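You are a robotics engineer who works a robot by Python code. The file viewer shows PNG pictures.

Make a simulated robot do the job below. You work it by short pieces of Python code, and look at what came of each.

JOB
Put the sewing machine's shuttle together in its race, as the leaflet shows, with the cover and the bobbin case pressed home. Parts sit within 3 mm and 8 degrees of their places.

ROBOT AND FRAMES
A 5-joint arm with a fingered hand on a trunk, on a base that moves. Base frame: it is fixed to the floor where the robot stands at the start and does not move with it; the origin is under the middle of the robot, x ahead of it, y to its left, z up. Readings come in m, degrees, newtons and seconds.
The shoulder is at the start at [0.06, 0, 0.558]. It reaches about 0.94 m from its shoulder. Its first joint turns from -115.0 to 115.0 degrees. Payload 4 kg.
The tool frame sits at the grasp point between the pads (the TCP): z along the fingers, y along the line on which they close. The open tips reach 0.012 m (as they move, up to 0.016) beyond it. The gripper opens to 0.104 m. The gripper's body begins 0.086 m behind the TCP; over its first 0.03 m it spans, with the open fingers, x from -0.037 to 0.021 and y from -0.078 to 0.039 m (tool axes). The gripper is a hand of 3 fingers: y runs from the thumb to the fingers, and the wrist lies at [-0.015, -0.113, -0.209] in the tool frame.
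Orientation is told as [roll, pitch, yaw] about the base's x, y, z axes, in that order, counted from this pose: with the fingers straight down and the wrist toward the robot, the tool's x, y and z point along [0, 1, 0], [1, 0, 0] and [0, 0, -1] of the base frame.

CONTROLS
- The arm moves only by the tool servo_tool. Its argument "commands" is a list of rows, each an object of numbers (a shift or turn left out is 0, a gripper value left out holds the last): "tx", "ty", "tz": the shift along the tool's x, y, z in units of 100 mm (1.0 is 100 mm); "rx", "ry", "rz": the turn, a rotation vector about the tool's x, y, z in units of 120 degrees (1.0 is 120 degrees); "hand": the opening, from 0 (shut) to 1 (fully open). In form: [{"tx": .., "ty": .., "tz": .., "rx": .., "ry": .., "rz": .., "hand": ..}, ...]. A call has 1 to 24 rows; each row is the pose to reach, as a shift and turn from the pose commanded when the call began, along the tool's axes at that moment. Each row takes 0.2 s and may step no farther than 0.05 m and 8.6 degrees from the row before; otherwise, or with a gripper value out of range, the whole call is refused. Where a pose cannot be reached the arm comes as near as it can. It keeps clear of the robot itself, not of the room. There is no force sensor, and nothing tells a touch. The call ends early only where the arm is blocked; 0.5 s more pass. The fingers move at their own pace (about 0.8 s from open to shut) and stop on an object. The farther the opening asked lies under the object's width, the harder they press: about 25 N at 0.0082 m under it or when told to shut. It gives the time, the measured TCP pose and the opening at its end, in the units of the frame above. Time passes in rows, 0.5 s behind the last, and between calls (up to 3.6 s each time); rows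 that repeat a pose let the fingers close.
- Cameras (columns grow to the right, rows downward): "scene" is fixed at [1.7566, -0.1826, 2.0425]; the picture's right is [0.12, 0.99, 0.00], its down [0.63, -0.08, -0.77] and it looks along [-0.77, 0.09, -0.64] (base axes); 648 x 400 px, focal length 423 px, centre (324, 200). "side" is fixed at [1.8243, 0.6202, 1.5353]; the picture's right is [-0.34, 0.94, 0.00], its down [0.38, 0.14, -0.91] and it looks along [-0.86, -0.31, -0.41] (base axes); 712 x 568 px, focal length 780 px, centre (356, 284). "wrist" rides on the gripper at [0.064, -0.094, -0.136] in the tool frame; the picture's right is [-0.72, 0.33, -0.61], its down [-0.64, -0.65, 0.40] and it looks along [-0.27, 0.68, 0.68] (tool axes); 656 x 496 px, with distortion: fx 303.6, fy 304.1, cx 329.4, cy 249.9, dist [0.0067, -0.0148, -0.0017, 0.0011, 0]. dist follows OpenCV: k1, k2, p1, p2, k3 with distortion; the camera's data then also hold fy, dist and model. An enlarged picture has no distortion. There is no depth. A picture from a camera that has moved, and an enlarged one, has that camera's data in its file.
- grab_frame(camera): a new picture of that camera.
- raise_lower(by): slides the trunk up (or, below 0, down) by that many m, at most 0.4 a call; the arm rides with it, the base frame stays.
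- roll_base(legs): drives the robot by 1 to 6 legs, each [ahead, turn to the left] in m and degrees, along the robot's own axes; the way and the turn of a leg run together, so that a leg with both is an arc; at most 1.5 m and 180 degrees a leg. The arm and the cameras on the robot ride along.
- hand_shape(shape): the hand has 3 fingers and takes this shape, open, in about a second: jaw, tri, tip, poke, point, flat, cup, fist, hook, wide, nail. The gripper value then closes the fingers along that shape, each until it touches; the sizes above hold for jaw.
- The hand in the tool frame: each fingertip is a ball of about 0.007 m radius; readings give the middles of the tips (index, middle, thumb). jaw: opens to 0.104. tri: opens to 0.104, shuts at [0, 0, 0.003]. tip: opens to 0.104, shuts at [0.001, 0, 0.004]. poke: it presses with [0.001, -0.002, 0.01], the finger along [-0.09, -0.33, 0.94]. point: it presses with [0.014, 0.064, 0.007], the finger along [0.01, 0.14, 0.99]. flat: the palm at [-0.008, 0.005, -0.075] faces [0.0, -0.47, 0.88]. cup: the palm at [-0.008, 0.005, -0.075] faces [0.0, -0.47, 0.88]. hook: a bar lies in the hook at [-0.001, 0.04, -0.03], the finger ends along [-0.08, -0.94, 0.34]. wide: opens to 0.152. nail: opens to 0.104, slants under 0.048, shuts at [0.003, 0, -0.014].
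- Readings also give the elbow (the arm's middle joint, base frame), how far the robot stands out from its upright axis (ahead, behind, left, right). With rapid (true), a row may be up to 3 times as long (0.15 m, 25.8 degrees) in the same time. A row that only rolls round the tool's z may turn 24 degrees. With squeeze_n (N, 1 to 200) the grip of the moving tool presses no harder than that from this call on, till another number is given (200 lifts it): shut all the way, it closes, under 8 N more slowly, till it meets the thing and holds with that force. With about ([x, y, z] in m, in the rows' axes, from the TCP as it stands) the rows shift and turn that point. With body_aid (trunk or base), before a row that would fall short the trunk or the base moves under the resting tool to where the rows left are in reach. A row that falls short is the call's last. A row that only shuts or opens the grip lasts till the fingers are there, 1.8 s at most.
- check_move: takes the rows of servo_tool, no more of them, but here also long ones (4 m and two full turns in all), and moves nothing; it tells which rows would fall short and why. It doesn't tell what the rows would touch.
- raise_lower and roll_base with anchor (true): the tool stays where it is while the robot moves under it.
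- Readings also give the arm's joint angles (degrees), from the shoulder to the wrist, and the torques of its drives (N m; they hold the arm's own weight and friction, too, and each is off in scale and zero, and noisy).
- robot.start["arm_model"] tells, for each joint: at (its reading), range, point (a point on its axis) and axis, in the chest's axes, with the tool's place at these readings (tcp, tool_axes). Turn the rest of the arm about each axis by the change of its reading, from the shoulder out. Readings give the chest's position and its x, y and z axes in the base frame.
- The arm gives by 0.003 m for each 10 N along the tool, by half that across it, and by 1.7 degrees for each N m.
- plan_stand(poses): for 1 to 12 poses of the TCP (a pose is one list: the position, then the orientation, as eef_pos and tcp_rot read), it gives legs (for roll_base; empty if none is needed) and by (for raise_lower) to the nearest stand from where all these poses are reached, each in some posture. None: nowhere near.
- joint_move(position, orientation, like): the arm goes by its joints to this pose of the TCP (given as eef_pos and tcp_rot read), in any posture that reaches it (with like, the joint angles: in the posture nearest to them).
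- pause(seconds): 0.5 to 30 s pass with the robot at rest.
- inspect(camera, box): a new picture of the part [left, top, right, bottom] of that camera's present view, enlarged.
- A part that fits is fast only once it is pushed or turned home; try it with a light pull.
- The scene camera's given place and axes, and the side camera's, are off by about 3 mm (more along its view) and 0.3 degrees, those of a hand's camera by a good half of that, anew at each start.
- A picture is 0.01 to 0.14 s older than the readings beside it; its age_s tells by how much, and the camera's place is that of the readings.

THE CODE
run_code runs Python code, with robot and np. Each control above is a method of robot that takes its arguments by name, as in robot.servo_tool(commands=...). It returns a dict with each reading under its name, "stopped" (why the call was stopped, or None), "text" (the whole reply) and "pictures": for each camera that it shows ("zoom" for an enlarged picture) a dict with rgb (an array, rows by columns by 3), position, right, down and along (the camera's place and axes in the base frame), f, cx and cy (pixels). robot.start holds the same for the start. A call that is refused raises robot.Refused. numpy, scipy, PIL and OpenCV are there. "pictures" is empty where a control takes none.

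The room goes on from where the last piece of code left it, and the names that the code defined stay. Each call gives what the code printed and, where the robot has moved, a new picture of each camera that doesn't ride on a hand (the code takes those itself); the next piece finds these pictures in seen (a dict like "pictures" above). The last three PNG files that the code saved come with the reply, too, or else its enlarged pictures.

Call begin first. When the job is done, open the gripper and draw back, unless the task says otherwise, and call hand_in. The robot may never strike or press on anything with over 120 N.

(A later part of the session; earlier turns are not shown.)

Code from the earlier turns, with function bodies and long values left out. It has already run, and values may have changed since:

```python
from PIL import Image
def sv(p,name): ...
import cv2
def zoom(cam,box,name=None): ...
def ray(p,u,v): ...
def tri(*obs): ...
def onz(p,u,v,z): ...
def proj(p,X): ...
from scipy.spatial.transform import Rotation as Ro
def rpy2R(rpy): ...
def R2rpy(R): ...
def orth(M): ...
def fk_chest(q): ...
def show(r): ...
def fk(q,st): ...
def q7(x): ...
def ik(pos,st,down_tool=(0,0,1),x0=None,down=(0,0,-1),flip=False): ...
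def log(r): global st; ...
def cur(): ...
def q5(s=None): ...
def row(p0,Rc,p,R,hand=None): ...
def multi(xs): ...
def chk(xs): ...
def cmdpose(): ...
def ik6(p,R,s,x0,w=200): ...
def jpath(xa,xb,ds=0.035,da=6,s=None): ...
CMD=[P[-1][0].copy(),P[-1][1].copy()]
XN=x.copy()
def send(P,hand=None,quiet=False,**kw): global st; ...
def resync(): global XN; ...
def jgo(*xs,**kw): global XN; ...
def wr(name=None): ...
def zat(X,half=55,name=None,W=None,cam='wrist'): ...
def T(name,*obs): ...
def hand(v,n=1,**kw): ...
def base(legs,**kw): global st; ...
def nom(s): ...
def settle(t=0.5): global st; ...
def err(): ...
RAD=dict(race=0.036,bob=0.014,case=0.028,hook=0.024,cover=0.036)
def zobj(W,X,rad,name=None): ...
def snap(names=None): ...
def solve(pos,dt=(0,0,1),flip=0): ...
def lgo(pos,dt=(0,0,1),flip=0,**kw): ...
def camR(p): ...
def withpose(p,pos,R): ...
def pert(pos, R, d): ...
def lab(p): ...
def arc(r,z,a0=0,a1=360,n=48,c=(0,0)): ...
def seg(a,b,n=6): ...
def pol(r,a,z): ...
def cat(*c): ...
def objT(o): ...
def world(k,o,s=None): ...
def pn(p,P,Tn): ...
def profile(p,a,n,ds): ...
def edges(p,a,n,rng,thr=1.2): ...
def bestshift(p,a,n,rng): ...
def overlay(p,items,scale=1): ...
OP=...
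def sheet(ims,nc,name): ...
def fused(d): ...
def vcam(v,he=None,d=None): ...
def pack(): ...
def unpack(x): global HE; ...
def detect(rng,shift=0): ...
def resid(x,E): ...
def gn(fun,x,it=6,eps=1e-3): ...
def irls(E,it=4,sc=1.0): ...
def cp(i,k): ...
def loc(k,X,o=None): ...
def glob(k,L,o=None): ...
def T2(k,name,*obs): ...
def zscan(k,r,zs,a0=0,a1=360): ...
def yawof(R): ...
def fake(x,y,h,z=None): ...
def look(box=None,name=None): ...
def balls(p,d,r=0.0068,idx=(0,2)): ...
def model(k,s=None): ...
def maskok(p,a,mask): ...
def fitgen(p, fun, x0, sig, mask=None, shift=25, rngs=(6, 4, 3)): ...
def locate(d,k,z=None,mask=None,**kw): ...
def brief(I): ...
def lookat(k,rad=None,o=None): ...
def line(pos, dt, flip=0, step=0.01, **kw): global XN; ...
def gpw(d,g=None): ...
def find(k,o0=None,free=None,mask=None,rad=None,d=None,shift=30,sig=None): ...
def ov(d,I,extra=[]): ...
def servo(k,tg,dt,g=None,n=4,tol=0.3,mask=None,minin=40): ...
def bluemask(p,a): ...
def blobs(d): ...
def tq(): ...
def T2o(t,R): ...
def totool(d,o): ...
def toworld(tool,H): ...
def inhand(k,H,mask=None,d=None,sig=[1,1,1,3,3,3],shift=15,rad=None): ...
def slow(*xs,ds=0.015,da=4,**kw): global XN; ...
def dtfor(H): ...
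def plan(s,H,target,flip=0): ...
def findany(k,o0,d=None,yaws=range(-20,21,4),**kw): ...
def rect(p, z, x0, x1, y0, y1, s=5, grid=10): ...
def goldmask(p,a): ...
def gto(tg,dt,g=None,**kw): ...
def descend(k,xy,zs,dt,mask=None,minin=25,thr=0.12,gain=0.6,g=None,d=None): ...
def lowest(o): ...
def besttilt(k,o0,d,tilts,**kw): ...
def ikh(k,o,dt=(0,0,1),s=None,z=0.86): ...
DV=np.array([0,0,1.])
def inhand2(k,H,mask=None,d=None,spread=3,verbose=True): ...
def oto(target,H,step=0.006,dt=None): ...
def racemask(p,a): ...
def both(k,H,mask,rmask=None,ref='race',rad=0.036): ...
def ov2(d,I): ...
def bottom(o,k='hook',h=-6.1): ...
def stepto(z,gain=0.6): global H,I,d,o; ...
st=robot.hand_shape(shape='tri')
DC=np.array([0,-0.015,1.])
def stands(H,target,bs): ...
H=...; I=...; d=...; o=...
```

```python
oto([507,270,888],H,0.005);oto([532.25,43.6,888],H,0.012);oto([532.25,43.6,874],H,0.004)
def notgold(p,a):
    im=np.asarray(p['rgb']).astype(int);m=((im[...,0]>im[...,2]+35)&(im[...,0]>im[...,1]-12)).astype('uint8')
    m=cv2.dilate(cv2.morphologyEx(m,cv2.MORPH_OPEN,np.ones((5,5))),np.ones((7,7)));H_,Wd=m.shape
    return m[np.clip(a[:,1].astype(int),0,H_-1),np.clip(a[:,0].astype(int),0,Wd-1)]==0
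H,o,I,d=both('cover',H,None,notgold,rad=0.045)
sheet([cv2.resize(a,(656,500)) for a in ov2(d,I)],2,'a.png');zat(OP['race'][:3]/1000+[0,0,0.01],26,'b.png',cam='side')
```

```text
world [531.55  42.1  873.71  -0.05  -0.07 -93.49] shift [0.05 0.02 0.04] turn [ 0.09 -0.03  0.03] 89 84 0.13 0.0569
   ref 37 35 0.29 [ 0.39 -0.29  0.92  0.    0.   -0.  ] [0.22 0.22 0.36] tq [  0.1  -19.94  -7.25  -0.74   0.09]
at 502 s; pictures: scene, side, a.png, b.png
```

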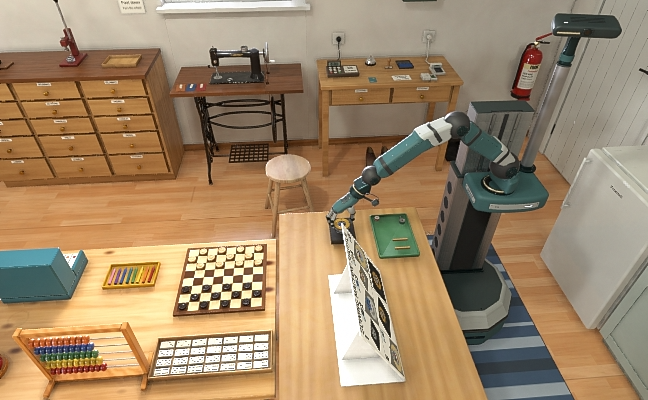

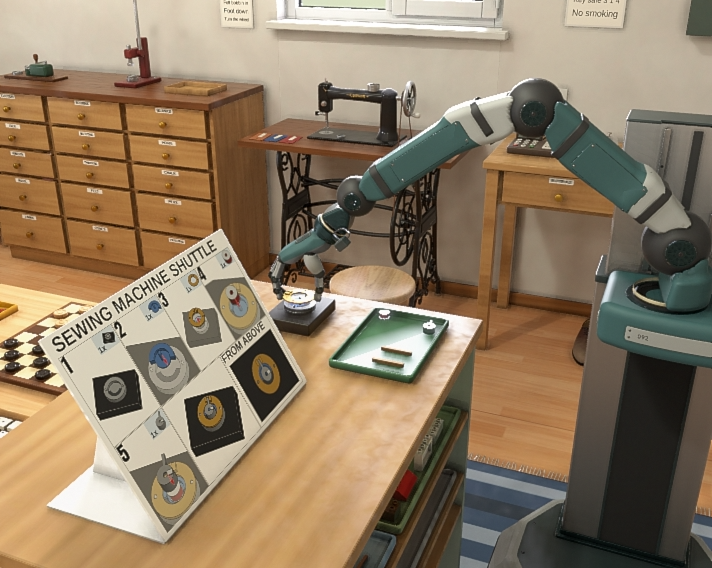

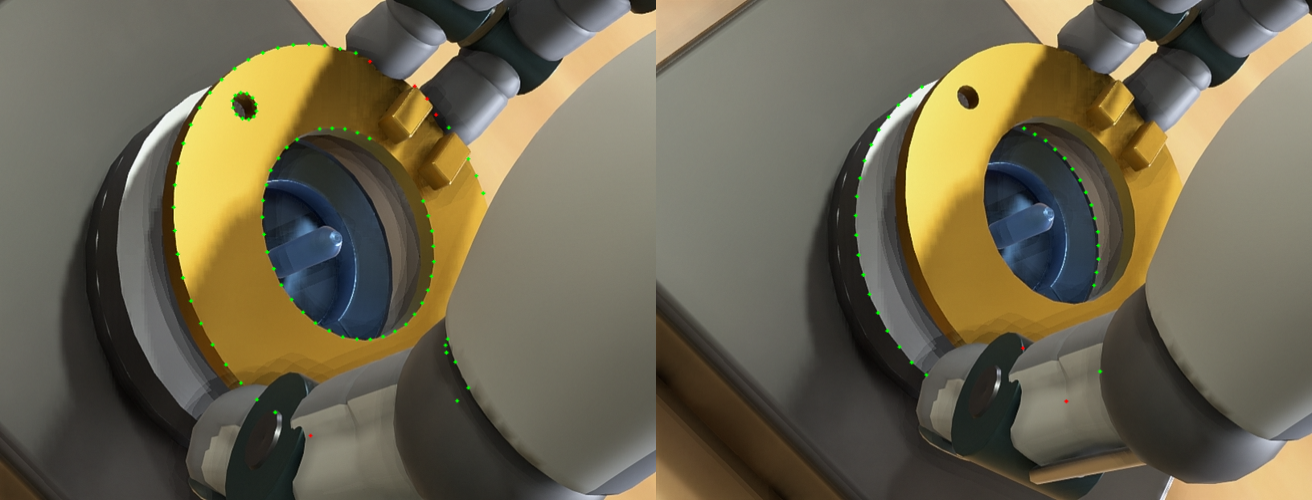

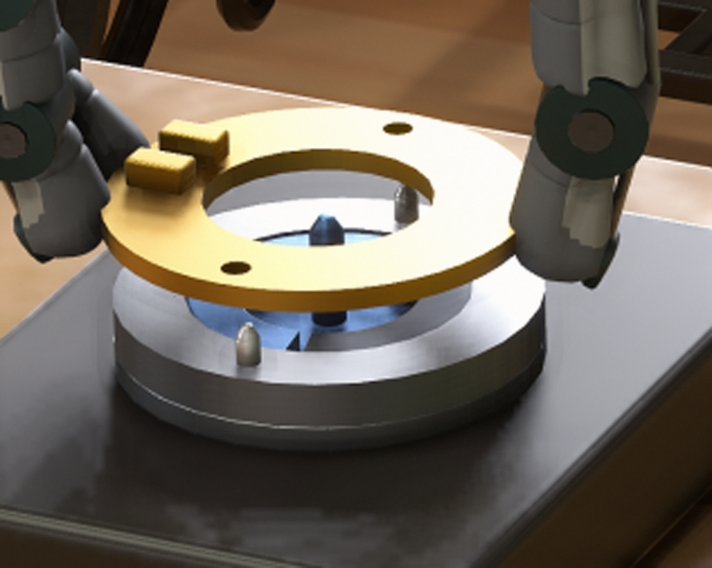

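```python
DN=CMD[1].T@np.array([0,0,-1.])
def yawfix(dyaw):
    global DN
    p=CMD[0];x,R,e=ik(p,st,DN,x0=XN);D2=Ro.from_rotvec([0,np.radians(0.5),0]).as_matrix()@DN;x2,R2,e=ik(p,st,D2,x0=XN)
    g=np.degrees(Ro.from_matrix(R2@R.T).as_rotvec())[2]/0.5
    DN=Ro.from_rotvec([0,np.radians(dyaw/g),0]).as_matrix()@DN
yawfix(0.6)
TG=OP['race'][:2].copy()
def stepc(z,gain=0.7):
    global H,o,I,d
    e=np.r_[(TG-o[:2])*gain,z-o[2]]/1000
    line(CMD[0]+e,DN,step=0.001)
    H,o,I,d=both('cover',H,None,notgold,rad=0.045);print('   rel',(o-OP['race']).round(2))
stepc(872,1);stepc(869.5)
sheet([cv2.resize(a,(656,500)) for a in ov2(d,I)],2,'a.png');zat(OP['race'][:3]/1000+[0,0,0.01],26,'b.png',cam='side')
```

```text
world [532.63  43.72 872.12   0.     0.54 -92.49] shift [-0.01  0.04  0.05] turn [-0.01 -0.03  0.01] 89 84 0.13 0.0569
   ref 37 32 0.32 [ 0.25  0.07 -0.21 -0.    0.   -0.  ] [0.21 0.22 0.37] tq [  0.05 -19.69  -7.24  -0.73   0.07]
   rel [ 0.38  0.12 12.97  0.    0.54  0.29]
world [531.78  44.41 870.43   0.     0.56 -92.45] shift [0.01 0.01 0.  ] turn [-0.03  0.02 -0.01] 86 84 0.13 0.0569
   ref 37 32 0.29 [ 0.13 -0.45  0.    0.01  0.   -0.  ] [0.21 0.22 0.38] tq [  0.04 -19.74  -7.23  -0.73   0.08]
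   rel [-0.47  0.81 11.28  0.    0.56  0.34]
at 505 s; pictures: scene, side, a.png, b.png
```

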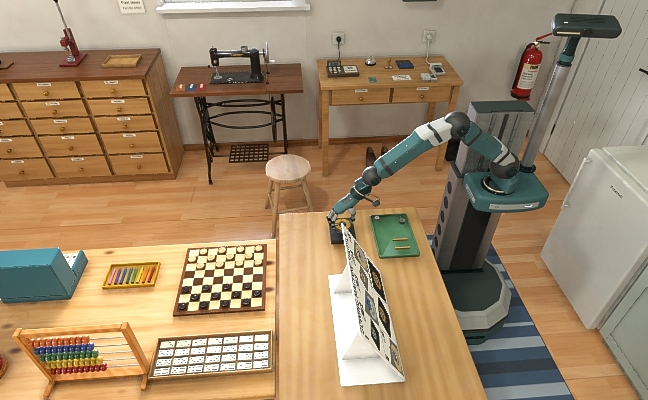

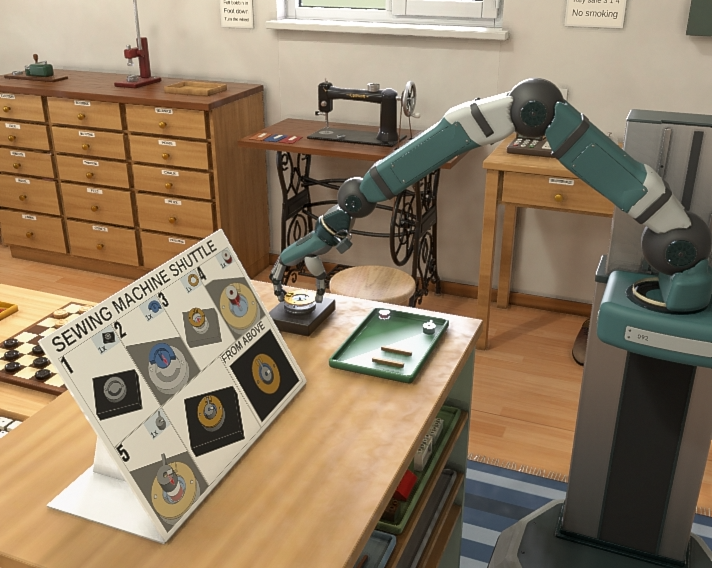

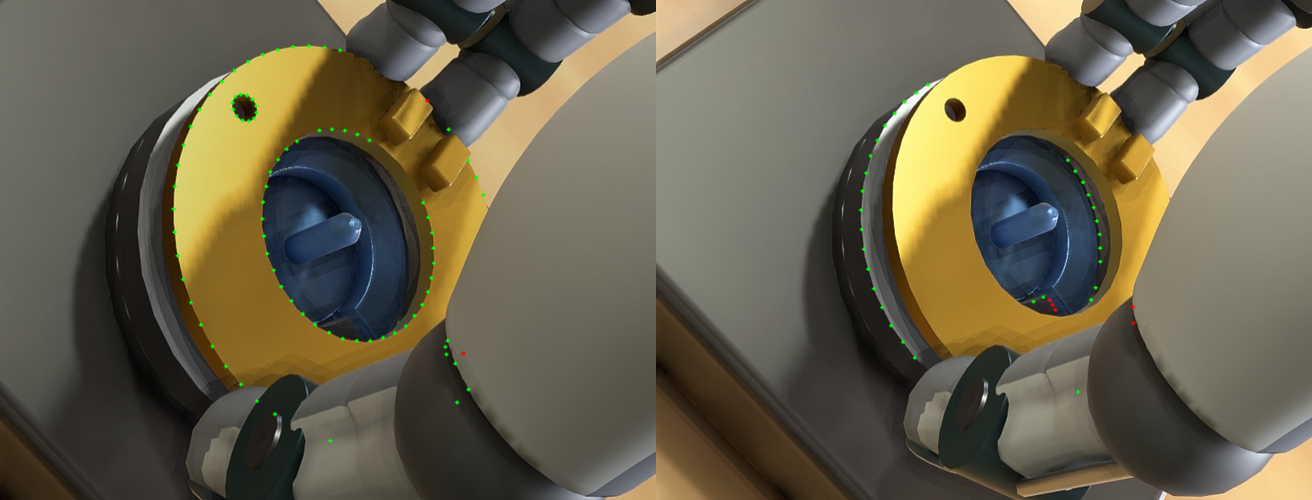

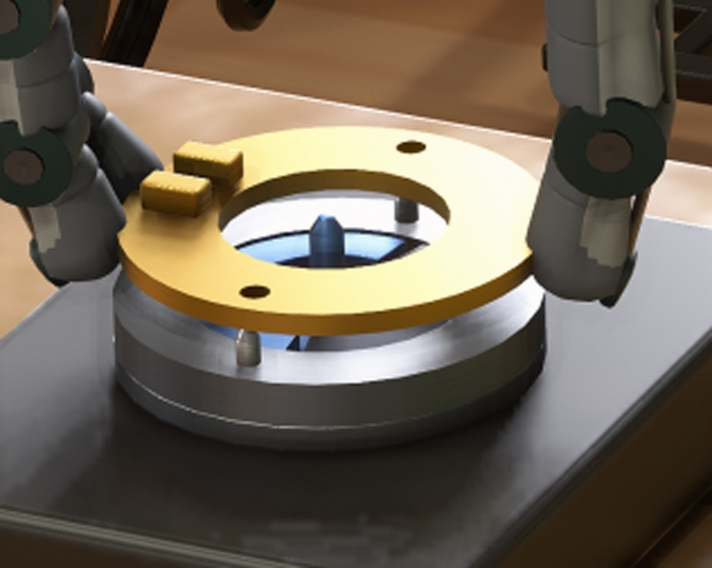

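```python
for z in (868.8,867.5,866.3,865.2):
    o_=o.copy();stepc(z,0.5)
    if np.abs(o-o_)[3:].max()>1.5 or abs(tq()[3]+0.73)>0.2:print('touch');break
sheet([cv2.resize(a,(656,500)) for a in ov2(d,I)],2,'a.png');zat(OP['race'][:3]/1000+[0,0,0.01],26,'b.png',cam='side')
```

```text
world [532.02  45.27 870.54   0.04   0.54 -92.5 ] shift [ 0.01 -0.02 -0.01] turn [ 0.08 -0.01  0.04] 86 81 0.14 0.0569
   ref 40 30 0.56 [ 1.25 -0.51 -0.61  0.    0.01 -0.01] [0.21 0.23 0.41] tq [ -0.04 -19.78  -7.21  -0.71   0.08]
   rel [-0.23  1.68 11.39  0.04  0.54  0.29]
world [531.56  46.02 865.29  -0.05   0.56 -92.46] shift [-0.02  0.03  0.02] turn [-0.12 -0.03 -0.04] 85 82 0.14 0.0569
   ref 16 10 0.64 [ 0.39  1.74 -0.89 -0.02  0.   -0.  ] [0.23 0.29 0.68] tq [  0.06 -19.94  -7.12  -0.73   0.09]
   rel [-0.69  2.42  6.13 -0.05  0.56  0.33]
world [533.    43.18 866.55   0.04   0.36 -92.83] shift [ 0.2  -0.54  0.24] turn [-0.01  0.2   0.37] 89 83 0.16 0.057
   ref 22 20 0.27 [ 0.34  0.32 -0.23 -0.    0.01 -0.  ] [0.23 0.3  0.65] tq [  0.28 -20.72  -8.18  -1.26   0.09]
   rel [ 0.75 -0.41  7.4   0.04  0.36 -0.04]
touch
at 509 s; pictures: scene, side, a.png, b.png
```

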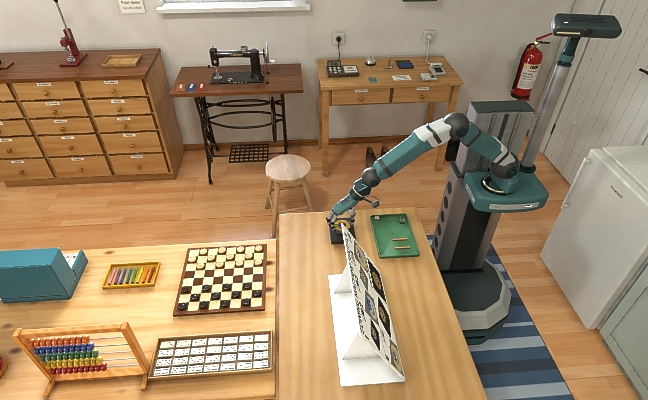

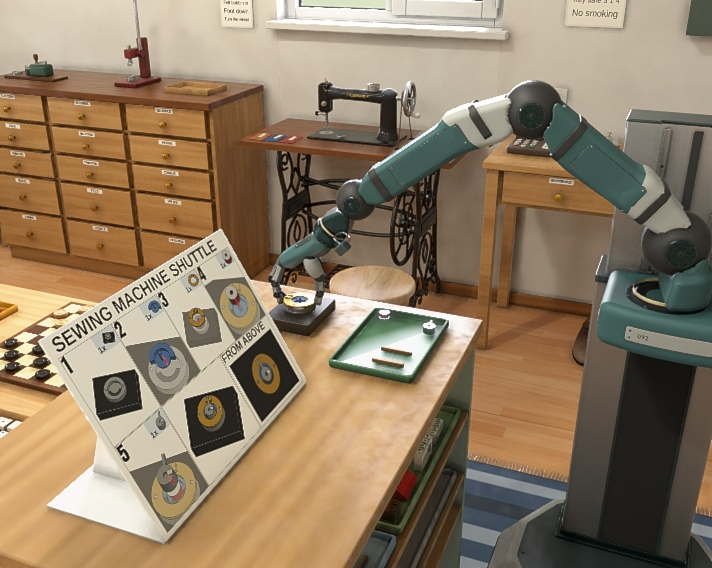

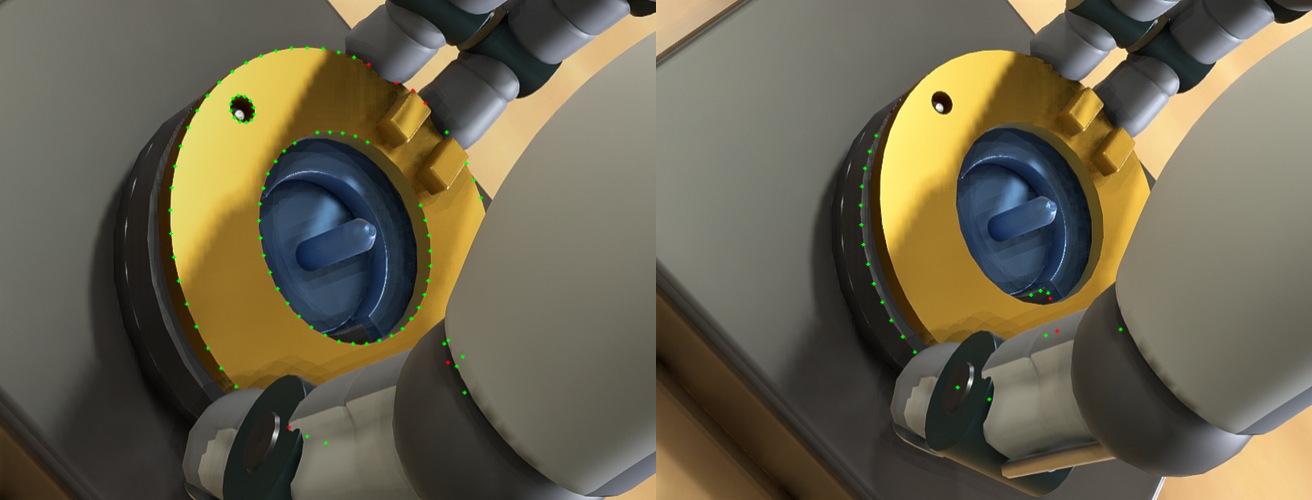

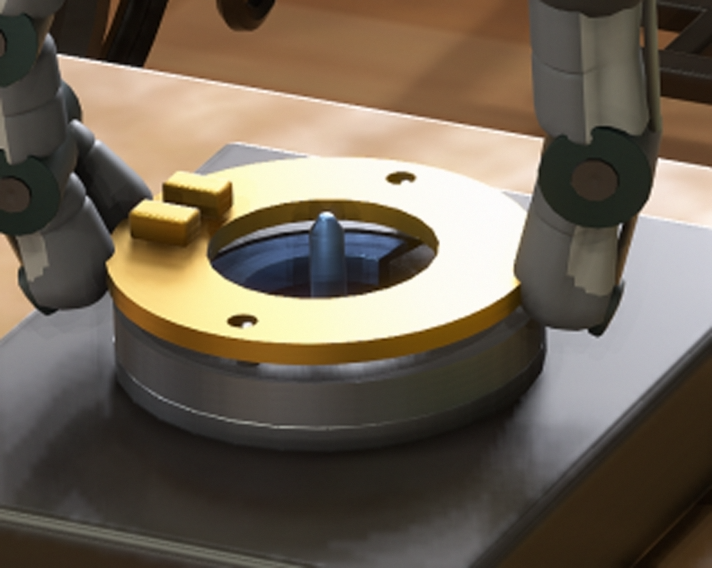

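```python
def coverz():
    global H,o,I,d
    H,o,I,d=inhand2('cover',H);print('   rel',(o-OP['race']).round(2),tq())
line(CMD[0]+[-0.0004,0.0009,-0.0005],DN);coverz()
for i in range(3):
    line(CMD[0]+[0,0,-0.001],DN);coverz()
    if abs(tq()[3]+0.73)>0.5:break
Image.fromarray(ov(d,I)).save('a.png');zat(OP['race'][:3]/1000+[0,0,0.01],26,'b.png',cam='side')
```

```text
world [532.88  43.1  865.93  -0.13   0.56 -92.77] shift [-0.06  0.07 -0.25] turn [-0.02 -0.19 -0.11] 88 81 0.15 0.057
   rel [ 0.63 -0.49  6.77 -0.13  0.56  0.02] [  0.06 -19.77  -7.08  -0.76   0.08]
world [533.11  43.79 864.58  -0.09   0.49 -92.74] shift [-0.03  0.06  0.08] turn [-0.06  0.02 -0.  ] 89 79 0.14 0.057
   rel [ 0.86  0.2   5.43 -0.09  0.49  0.05] [  0.05 -20.02  -7.16  -0.75   0.08]
world [533.01  43.94 863.67  -0.07   0.54 -92.78] shift [-0.01  0.    0.01] turn [ 0.03 -0.05  0.04] 89 80 0.13 0.057
   rel [ 0.76  0.35  4.52 -0.07  0.54  0.01] [  0.01 -19.86  -7.18  -0.73   0.09]
world [532.14  44.02 862.56   0.07   0.02 -92.87] shift [ 0.1   0.06 -0.06] turn [0.07 0.54 0.04] 88 82 0.19 0.057
   rel [-0.1   0.43  3.4   0.07  0.02 -0.08] [  0.22 -19.63  -7.15  -0.72   0.08]
at 513 s; pictures: scene, side, a.png, b.png
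```

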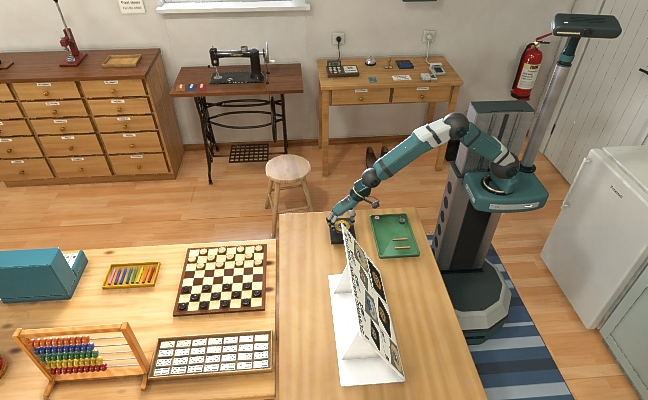

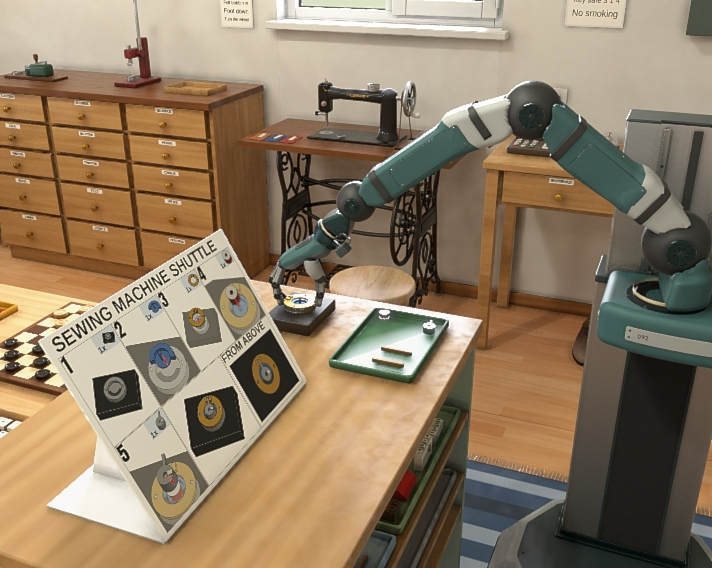

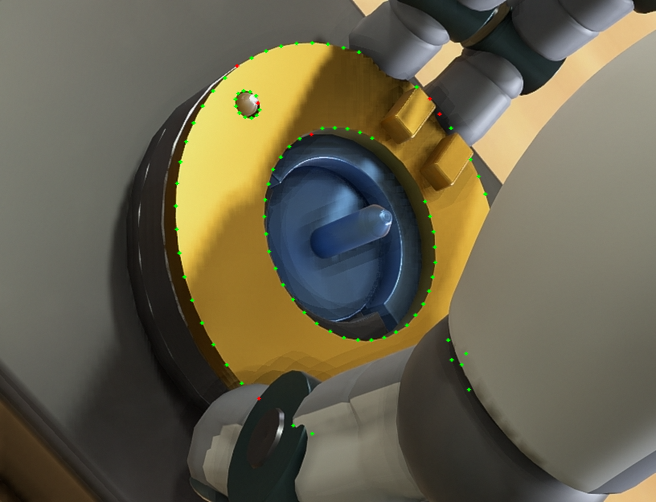

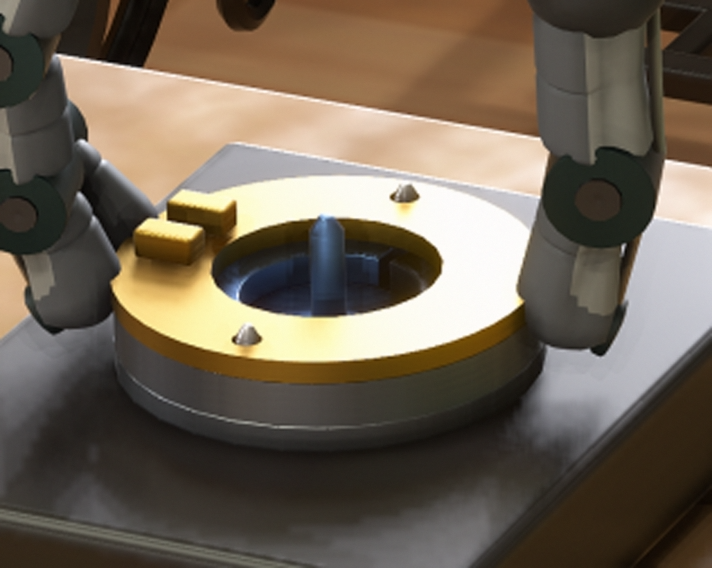

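```python
hand(0.72,2,squeeze_n=200);line(CMD[0]+[0,0,0.05],DN,step=0.006)
def raceref(k,o0,sig=[1,1,1,2,2,3],shift=8,mask=None):
    d=lookat('race',0.045);z=zobj(d['Wc'],np.array(o0[:3])/1000,RAD[k]+0.002);lab(z);d['z']=withpose(z,*d['cam'])
    o,I,d=find(k,o0,d=d,sig=sig,shift=shift,mask=mask);print(k,(o-OP['race']).round(2),I['n'],I['inl'],I['med']);return o,I,d
o0=OP['race']+[0,0,3.5,0,0,0];o,I,d=raceref('cover',o0,shift=20)
OP['cover']=o0.copy();S_before=zat(OP['race'][:3]/1000+[0,0,0.005],22,cam='side')
st=robot.hand_shape(shape='poke');print(st['opening'],st['fingertips'])
d=look();sv(d['W'],'a.png');zat(OP['race'][:3]/1000+[0,0,0.04],55,'b.png',cam='side')
```

```text
cover [-0.56  0.12  3.59 -0.03 -0.01  0.07] 114 107 0.13
0.0001 [[0.001, 0.0064, 0.0052], [-0.0092, -0.003, -0.0448], [0.011, 0.0011, -0.039]]
at 519 s; pictures: scene, side, a.png, b.png
```

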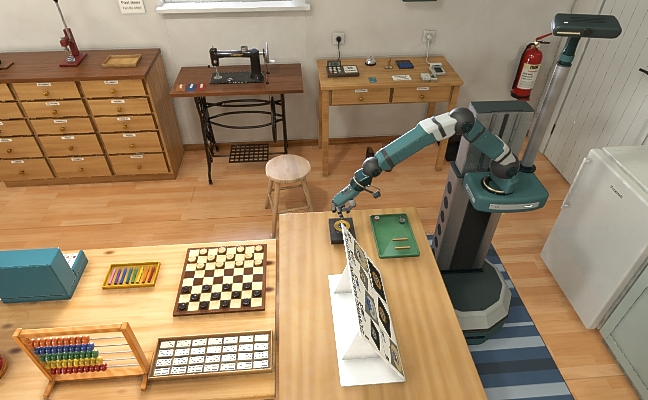

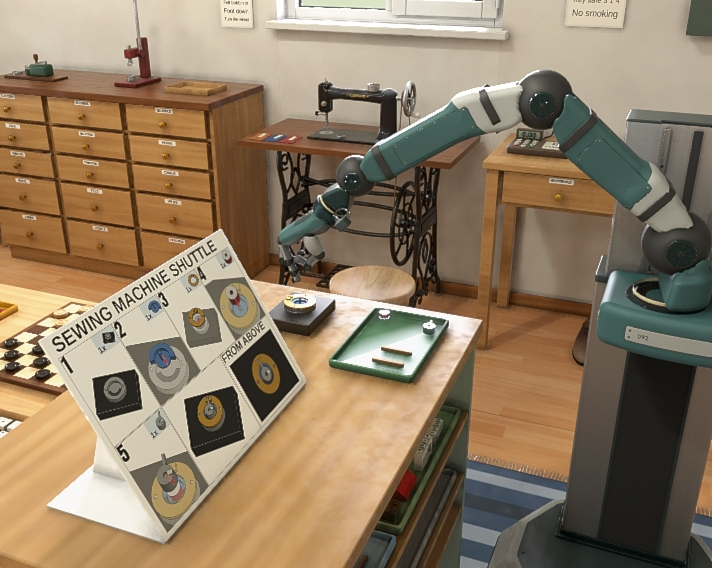

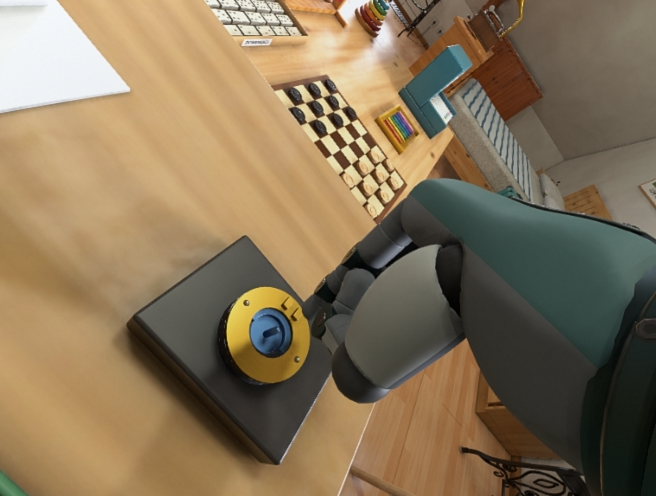

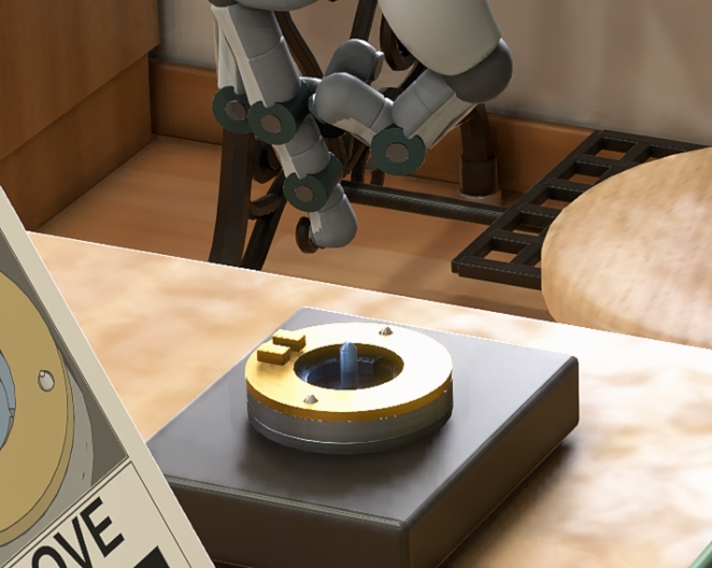

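```python
hand(0,2);print(st['opening'],st['fingertips']);settle(1);print(st['fingertips'])
def jac(s=None):
    x=q5(s);J=[]
    p0,R0_=fk(q7(x),s or st)
    for i in range(5):
        y=x.copy();y[i]+=0.01;J.append((fk(q7(y),s or st)[0]-p0)/np.radians(0.01))
    return np.array(J)
def force(t0):
    J=jac();w=np.array([1/.15,1/.25,1/.15,1/.04,1/.02]);return np.linalg.lstsq(J*w[:,None],-(tq()-t0)*w,rcond=None)[0]
GP=np.array(st['fingertips'][0]);print(GP)
def ringpt(a,r=25,z=3.5): return glob('race',pol(r,a,z))*1000
A=ringpt(112);print(A)
gto(A+[0,0,20],DV,step=0.01);gto(A+[0,0,11],DV,step=0.003)
d=lookat('cover');I=locate(d,'cover');print(gpw(d)*1000-A,I['n'],I['inl'],tq())
Image.fromarray(ov(d,I,[(balls(d['z'],d,idx=(0,)),(255,255,0))])).save('a.png');zat(OP['race'][:3]/1000+[0,0,0.01],26,'b.png',cam='side')
```

```text
0.0001 [[0.0022, 0.0013, 0.0028], [-0.0089, -0.0042, -0.0476], [0.0057, -0.0023, -0.0397]]
[[0.0022, 0.0013, 0.0028], [-0.0089, -0.0042, -0.0476], [0.0057, -0.0023, -0.0397]]
[0.0022 0.0013 0.0028]
[555.8566  51.8194 862.652 ]
[-1.2004 -0.8534 11.0977] 53 48 [  0.08 -19.29  -6.93  -0.64   0.07]
at 523 s; pictures: scene, side, a.png, b.png
```

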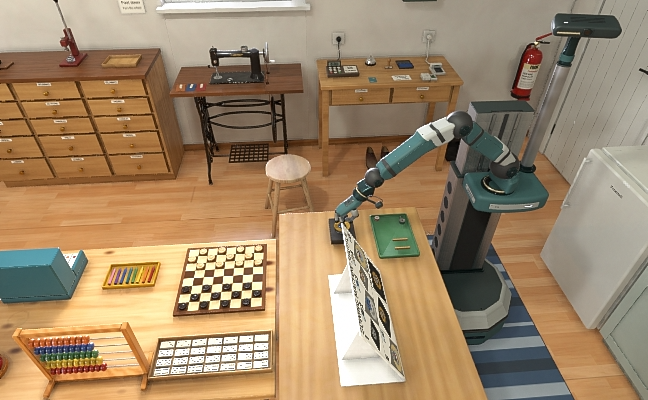

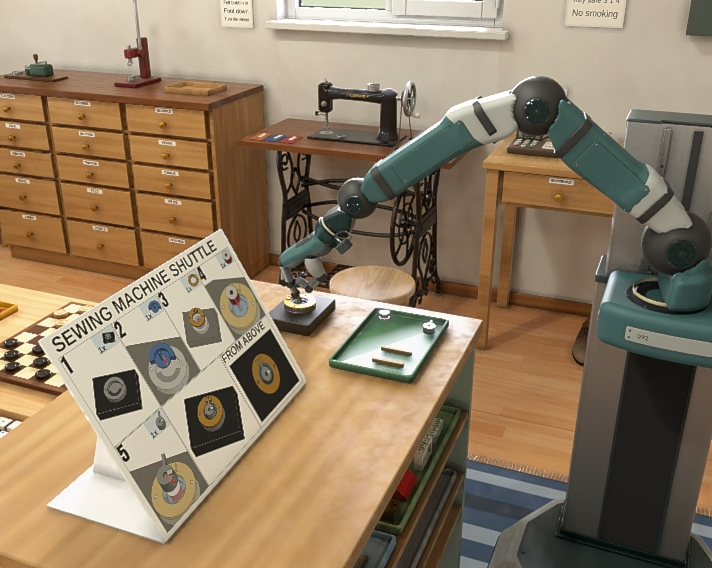

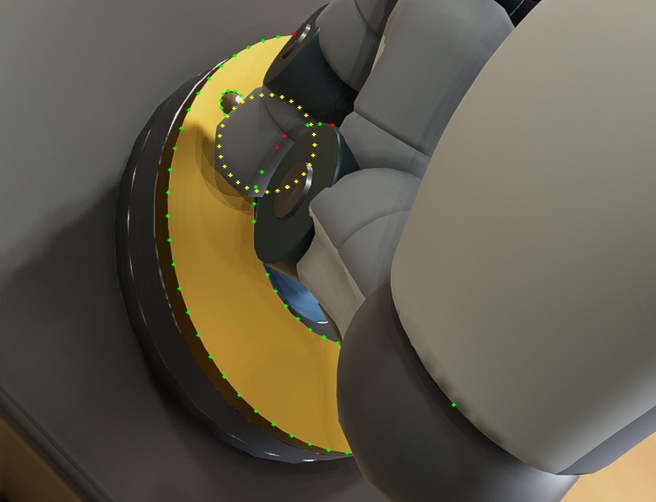

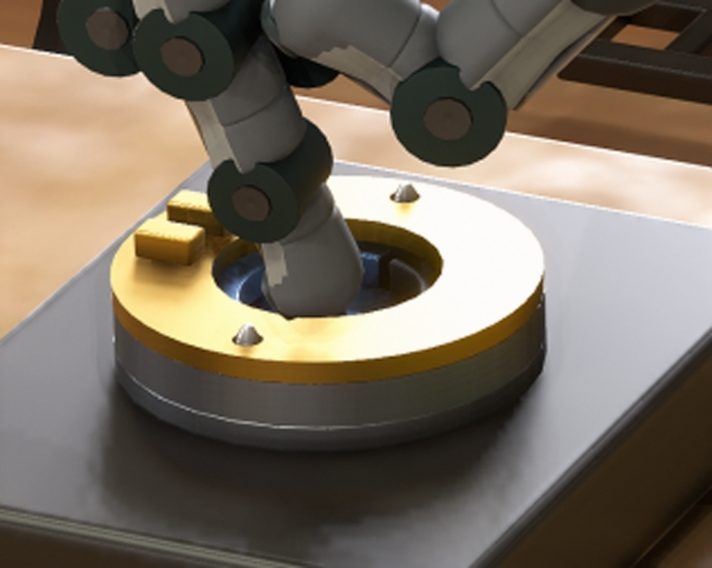

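```python
def press(fmax,maxd=0.022,step=0.002,dt=DV):
    t0=tq();p0=CMD[0].copy();z0=st['eef_pos'][2]
    for i in range(int(maxd/step)):
        ok=line(CMD[0]-[0,0,step],dt);F=force(t0)
        print(round((p0[2]-CMD[0][2])*1000,1),round((z0-st['eef_pos'][2])*1000,1),F.round(1),st['fingertips'][0])
        if not ok or F[2]>fmax or np.abs(F[:2]).max()>fmax*0.8:break
        if F[2]>0.6*fmax:step=min(step,0.0015)
    return t0,p0
t0,p0=press(22)
settle(0.6);print(force(t0).round(1))
zat(OP['race'][:3]/1000+[0,0,0.01],26,'b.png',cam='side')
line(p0+[0,0,0.012],DV,step=0.004)
```

```text
2.0 2.9 [-0.1  0.6  0.6] [0.0022, 0.0013, 0.0028]
4.0 3.4 [0.  0.  3.2] [0.0022, 0.0005, 0.0029]
6.0 3.8 [-0.1 -1.1  4.8] [0.0022, -0.0008, 0.0033]
8.0 3.8 [-0.9 -0.1  7.3] [0.0023, 0.0002, 0.0024]
10.0 3.9 [-1.3 -0.5 12. ] [0.0027, -0.0014, 0.0034]
12.0 3.8 [-2.2  0.2 14.8] [0.002, 0.0001, 0.0034]
13.5 4.2 [-3.  -0.1 17. ] [0.0025, -0.0008, 0.003]
15.0 3.9 [-2.8 -1.6 19. ] [0.0025, -0.0008, 0.003]
16.5 4.0 [-3.2 -0.3 20.9] [0.0025, -0.0008, 0.003]
18.0 4.0 [-3.8  0.9 24.5] [0.0025, -0.0008, 0.003]
[-3.7  0.5 23.4]
at 532 s; pictures: scene, side, b.png
```

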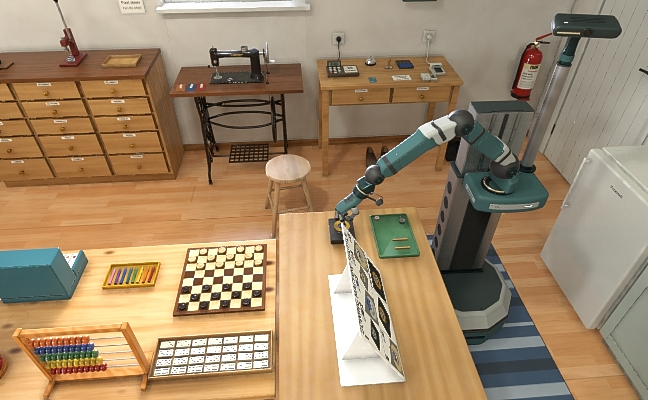

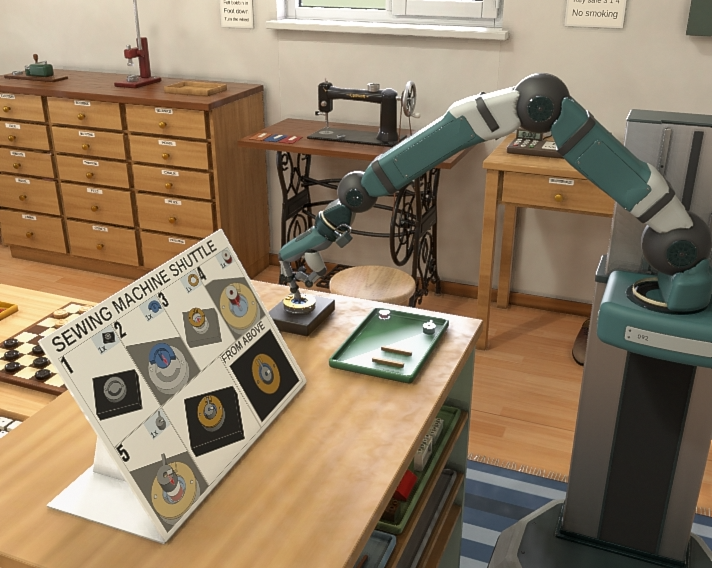

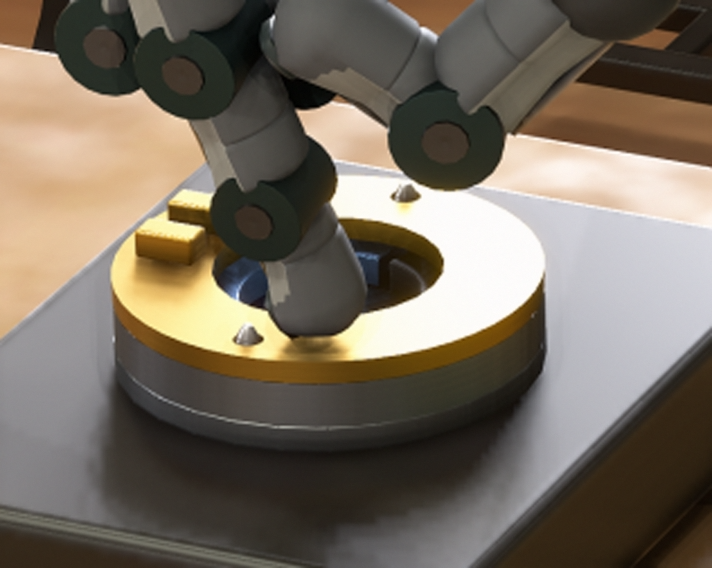

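```python
line(CMD[0]+[0,0,0.01],DV)
B=ringpt(-112);gto(B+[0,0,28],DV,step=0.01);gto(B+[0,0,11],DV,step=0.003)
d=lookat('cover');I=locate(d,'cover');e=gpw(d)*1000-B;print(e,I['n'],I['inl'],tq())
if np.abs(e[:2]).max()<2.5:
    t0,p0=press(22);settle(0.6);print(force(t0).round(1))
    zat(OP['race'][:3]/1000+[0,0,0.01],26,'b.png',cam='side')
    line(p0+[0,0,0.012],DV,step=0.004);line(CMD[0]+[0,0,0.04],DV)
    o,I,d=raceref('cover',OP['cover'],shift=20);Image.fromarray(ov(d,I)).save('a.png')
```

```text
[-0.8732  1.3194 10.1883] 101 91 [  0.05 -19.05  -6.89  -0.64   0.09]
2.0 -0.2 [0.  0.8 0.9] [0.0025, -0.0003, 0.003]
4.0 1.7 [-0.2  0.7  2.9] [0.0025, -0.0003, 0.003]
6.0 1.8 [-0.8 -0.9  5.3] [0.002, -0.001, 0.0029]
8.0 2.9 [-0.7  0.6  8.7] [0.0021, -0.001, 0.0025]
10.0 2.6 [-1.4 -0.4 11.2] [0.0011, -0.0011, 0.0032]
12.0 3.1 [-2.4  0.6 13.6] [0.002, -0.0006, 0.0017]
13.5 2.5 [-2.7  1.5 17.3] [0.0022, -0.0011, 0.0024]
15.0 2.5 [-3.1  1.2 18.9] [0.0022, -0.0011, 0.0024]
16.5 2.7 [-3.6  1.4 21.9] [0.0022, -0.0011, 0.0024]
18.0 3.2 [-3.8  3.  24.2] [0.0015, -0.0022, 0.002]
[-3.7  0.5 23.2]
cover [ 0.11 -0.96  4.   -0.06 -0.07 -0.57] 119 118 0.13
at 546 s; pictures: scene, side, b.png, a.png
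```

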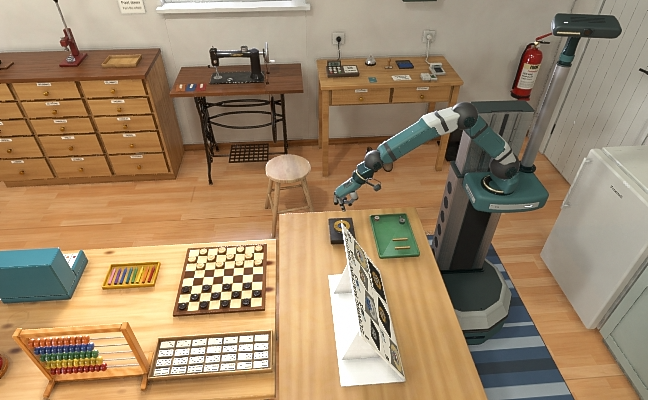

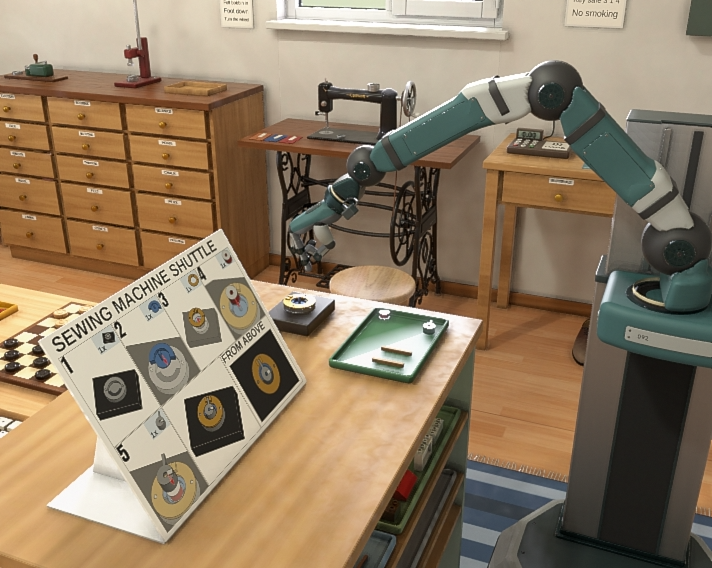

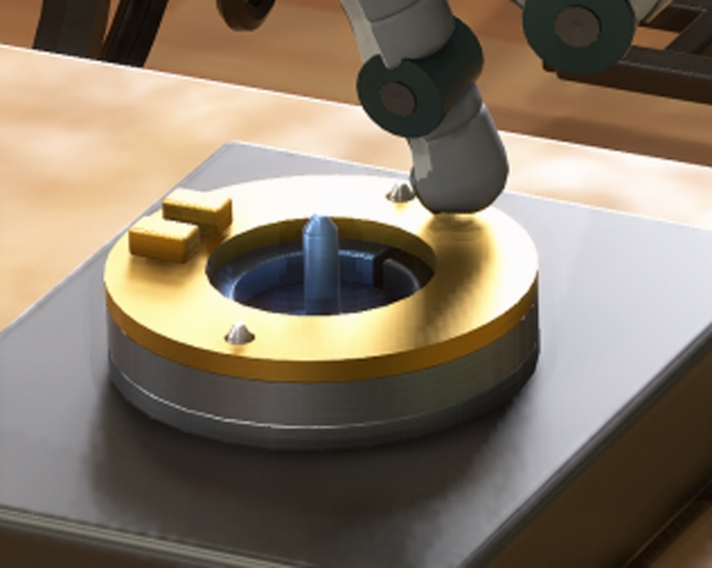

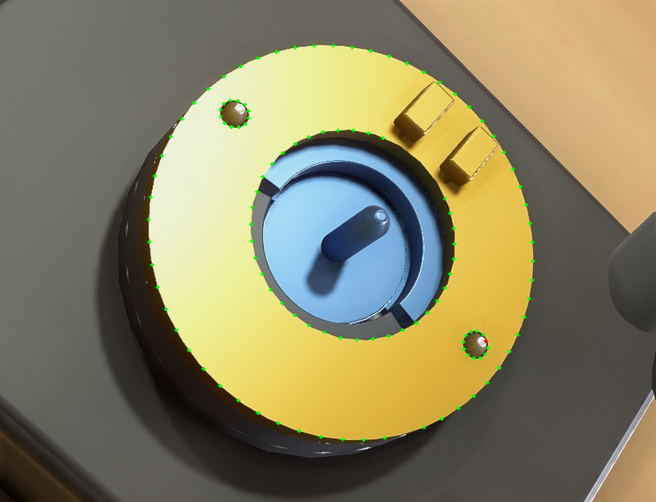

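```python
def setrace(o):
    dl=o-OP['cover'];OP['cover'][[0,1,5]]=o[[0,1,5]];OP['race'][[0,1,5]]=o[[0,1,5]];OP['hook'][[0,1,5]]+=dl[[0,1,5]]
setrace(o);print(OP['race'])
st=robot.hand_shape(shape='tri');hand(0.69,2)
GP=np.array([-0.0002,0.0008,0.0035])
gto([*OP['cover'][:2],885],DC);d=lookat('cover');I=locate(d,'cover')
d,I=descend('cover',OP['cover'][:2],[873,865,861.8],DC)
sb=zat(OP['race'][:3]/1000+[0,0,0.005],26,cam='side')
hand(0,3,squeeze_n=4);settle(0.5);t0=tq();print(st['opening'],t0);z0=st['eef_pos'][2];ims=[zat(OP['race'][:3]/1000+[0,0,0.005],26,cam='side')['rgb']]
for i in range(5):
    line(CMD[0]+[0,0,0.001],DC);F=force(t0);print(i+1,round((st['eef_pos'][2]-z0)*1000,1),F.round(1),st['opening'])
    if F[2]<-2.8:break
ims.append(zat(OP['race'][:3]/1000+[0,0,0.005],26,cam='side')['rgb']);sheet(ims,2,'a.png')
```

```text
[532.3635  42.631  859.152    0.       0.     -93.3609]
873 [532.43  43.08 873.83] 98 94 0.12 [  0.08 -19.38  -7.05  -0.67   0.08]
865 [532.26  41.88 865.14] 89 85 0.14 [  0.01 -19.51  -6.91  -0.67   0.08]
861.8 [532.15  42.05 861.56] 87 82 0.13 [  0.09 -19.4   -6.87  -0.68   0.08]
0.0593 [ -0.18 -19.23  -6.76  -0.62   0.08]
1 -1.1 [ 0.6 -0.6 -1.8] 0.0593
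2 -0.7 [ 0.5 -0.4 -3.4] 0.0592
at 557 s; pictures: scene, side, a.png
```

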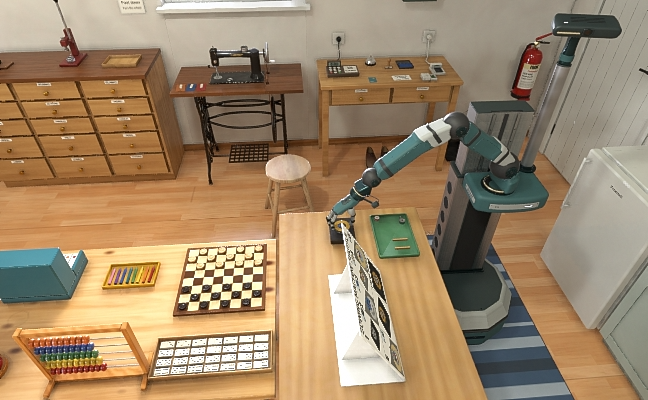

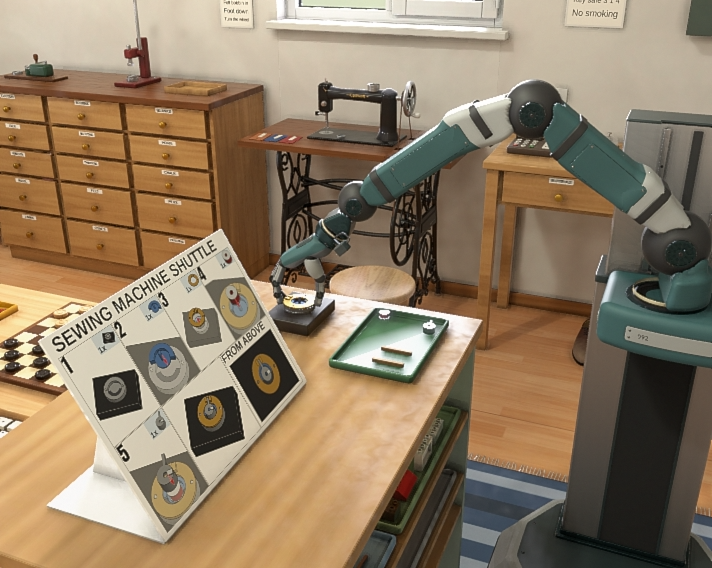

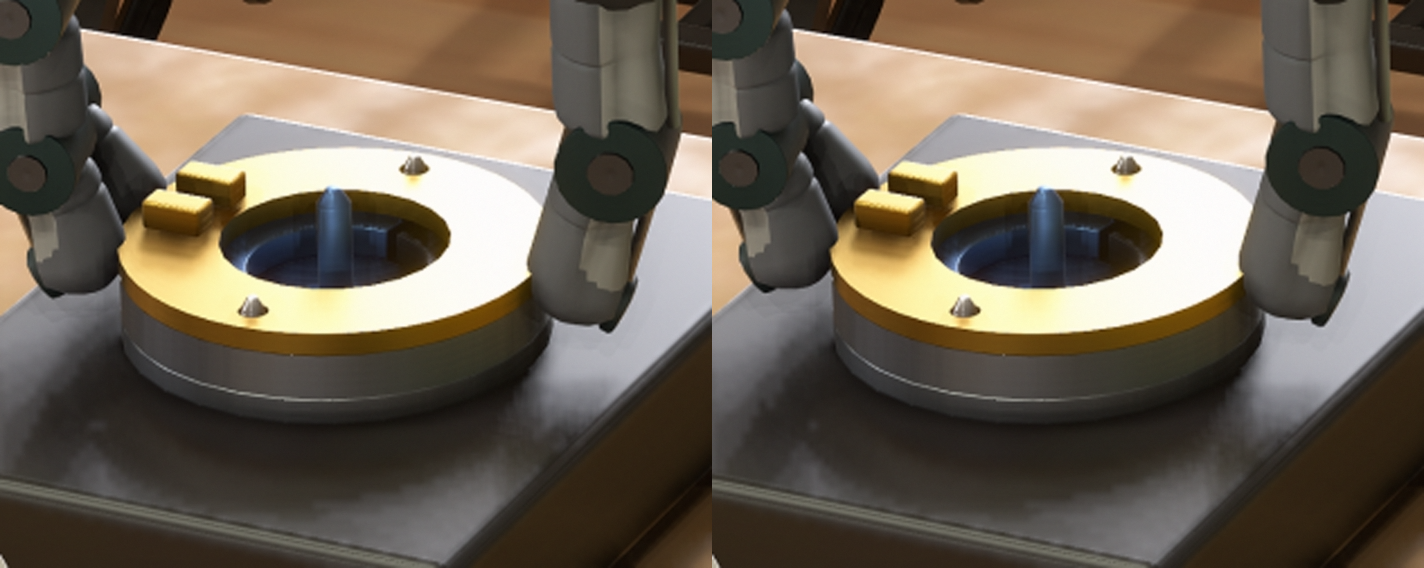

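```python
line(CMD[0]-[0,0,0.002],DC);hand(0.69,2,squeeze_n=200)
d=lookat('cover');I=locate(d,'cover');d,I=descend('cover',OP['cover'][:2],[864.8,864.8],DC)
hand(0,3,squeeze_n=4);settle(0.5);t0=tq();print(st['opening'],t0);z0=st['eef_pos'][2];ims=[zat(OP['race'][:3]/1000+[0,0,0.005],26,cam='side')['rgb']]
n=0
for i in range(5):
    line(CMD[0]+[0,0,0.001],DC);n+=1;F=force(t0);print(i+1,round((st['eef_pos'][2]-z0)*1000,1),F.round(1),st['opening'])
    if F[2]<-2.8:break
ims.append(zat(OP['race'][:3]/1000+[0,0,0.005],26,cam='side')['rgb']);sheet(ims,2,'a.png')
```

```text
864.8 [532.02  42.47 864.11] 86 82 0.15 [  0.1  -19.13  -6.99  -0.67   0.08]
864.8 [532.98  42.3  865.04] 93 86 0.15 [  0.06 -19.43  -6.87  -0.7    0.08]
0.059 [  0.02 -18.15  -5.62  -0.1    0.05]
1 1.8 [ 0.2 -0.1  0.4] 0.0582
2 2.2 [-0.6 -0.2  0.5] 0.0577
3 2.5 [-0.5 -0.3  1.2] 0.0528
4 2.6 [-0.3 -2.1 -0.7] 0.0498
5 2.8 [-0.4 -2.4 -2.1] 0.05
at 566 s; pictures: scene, side, a.png
```

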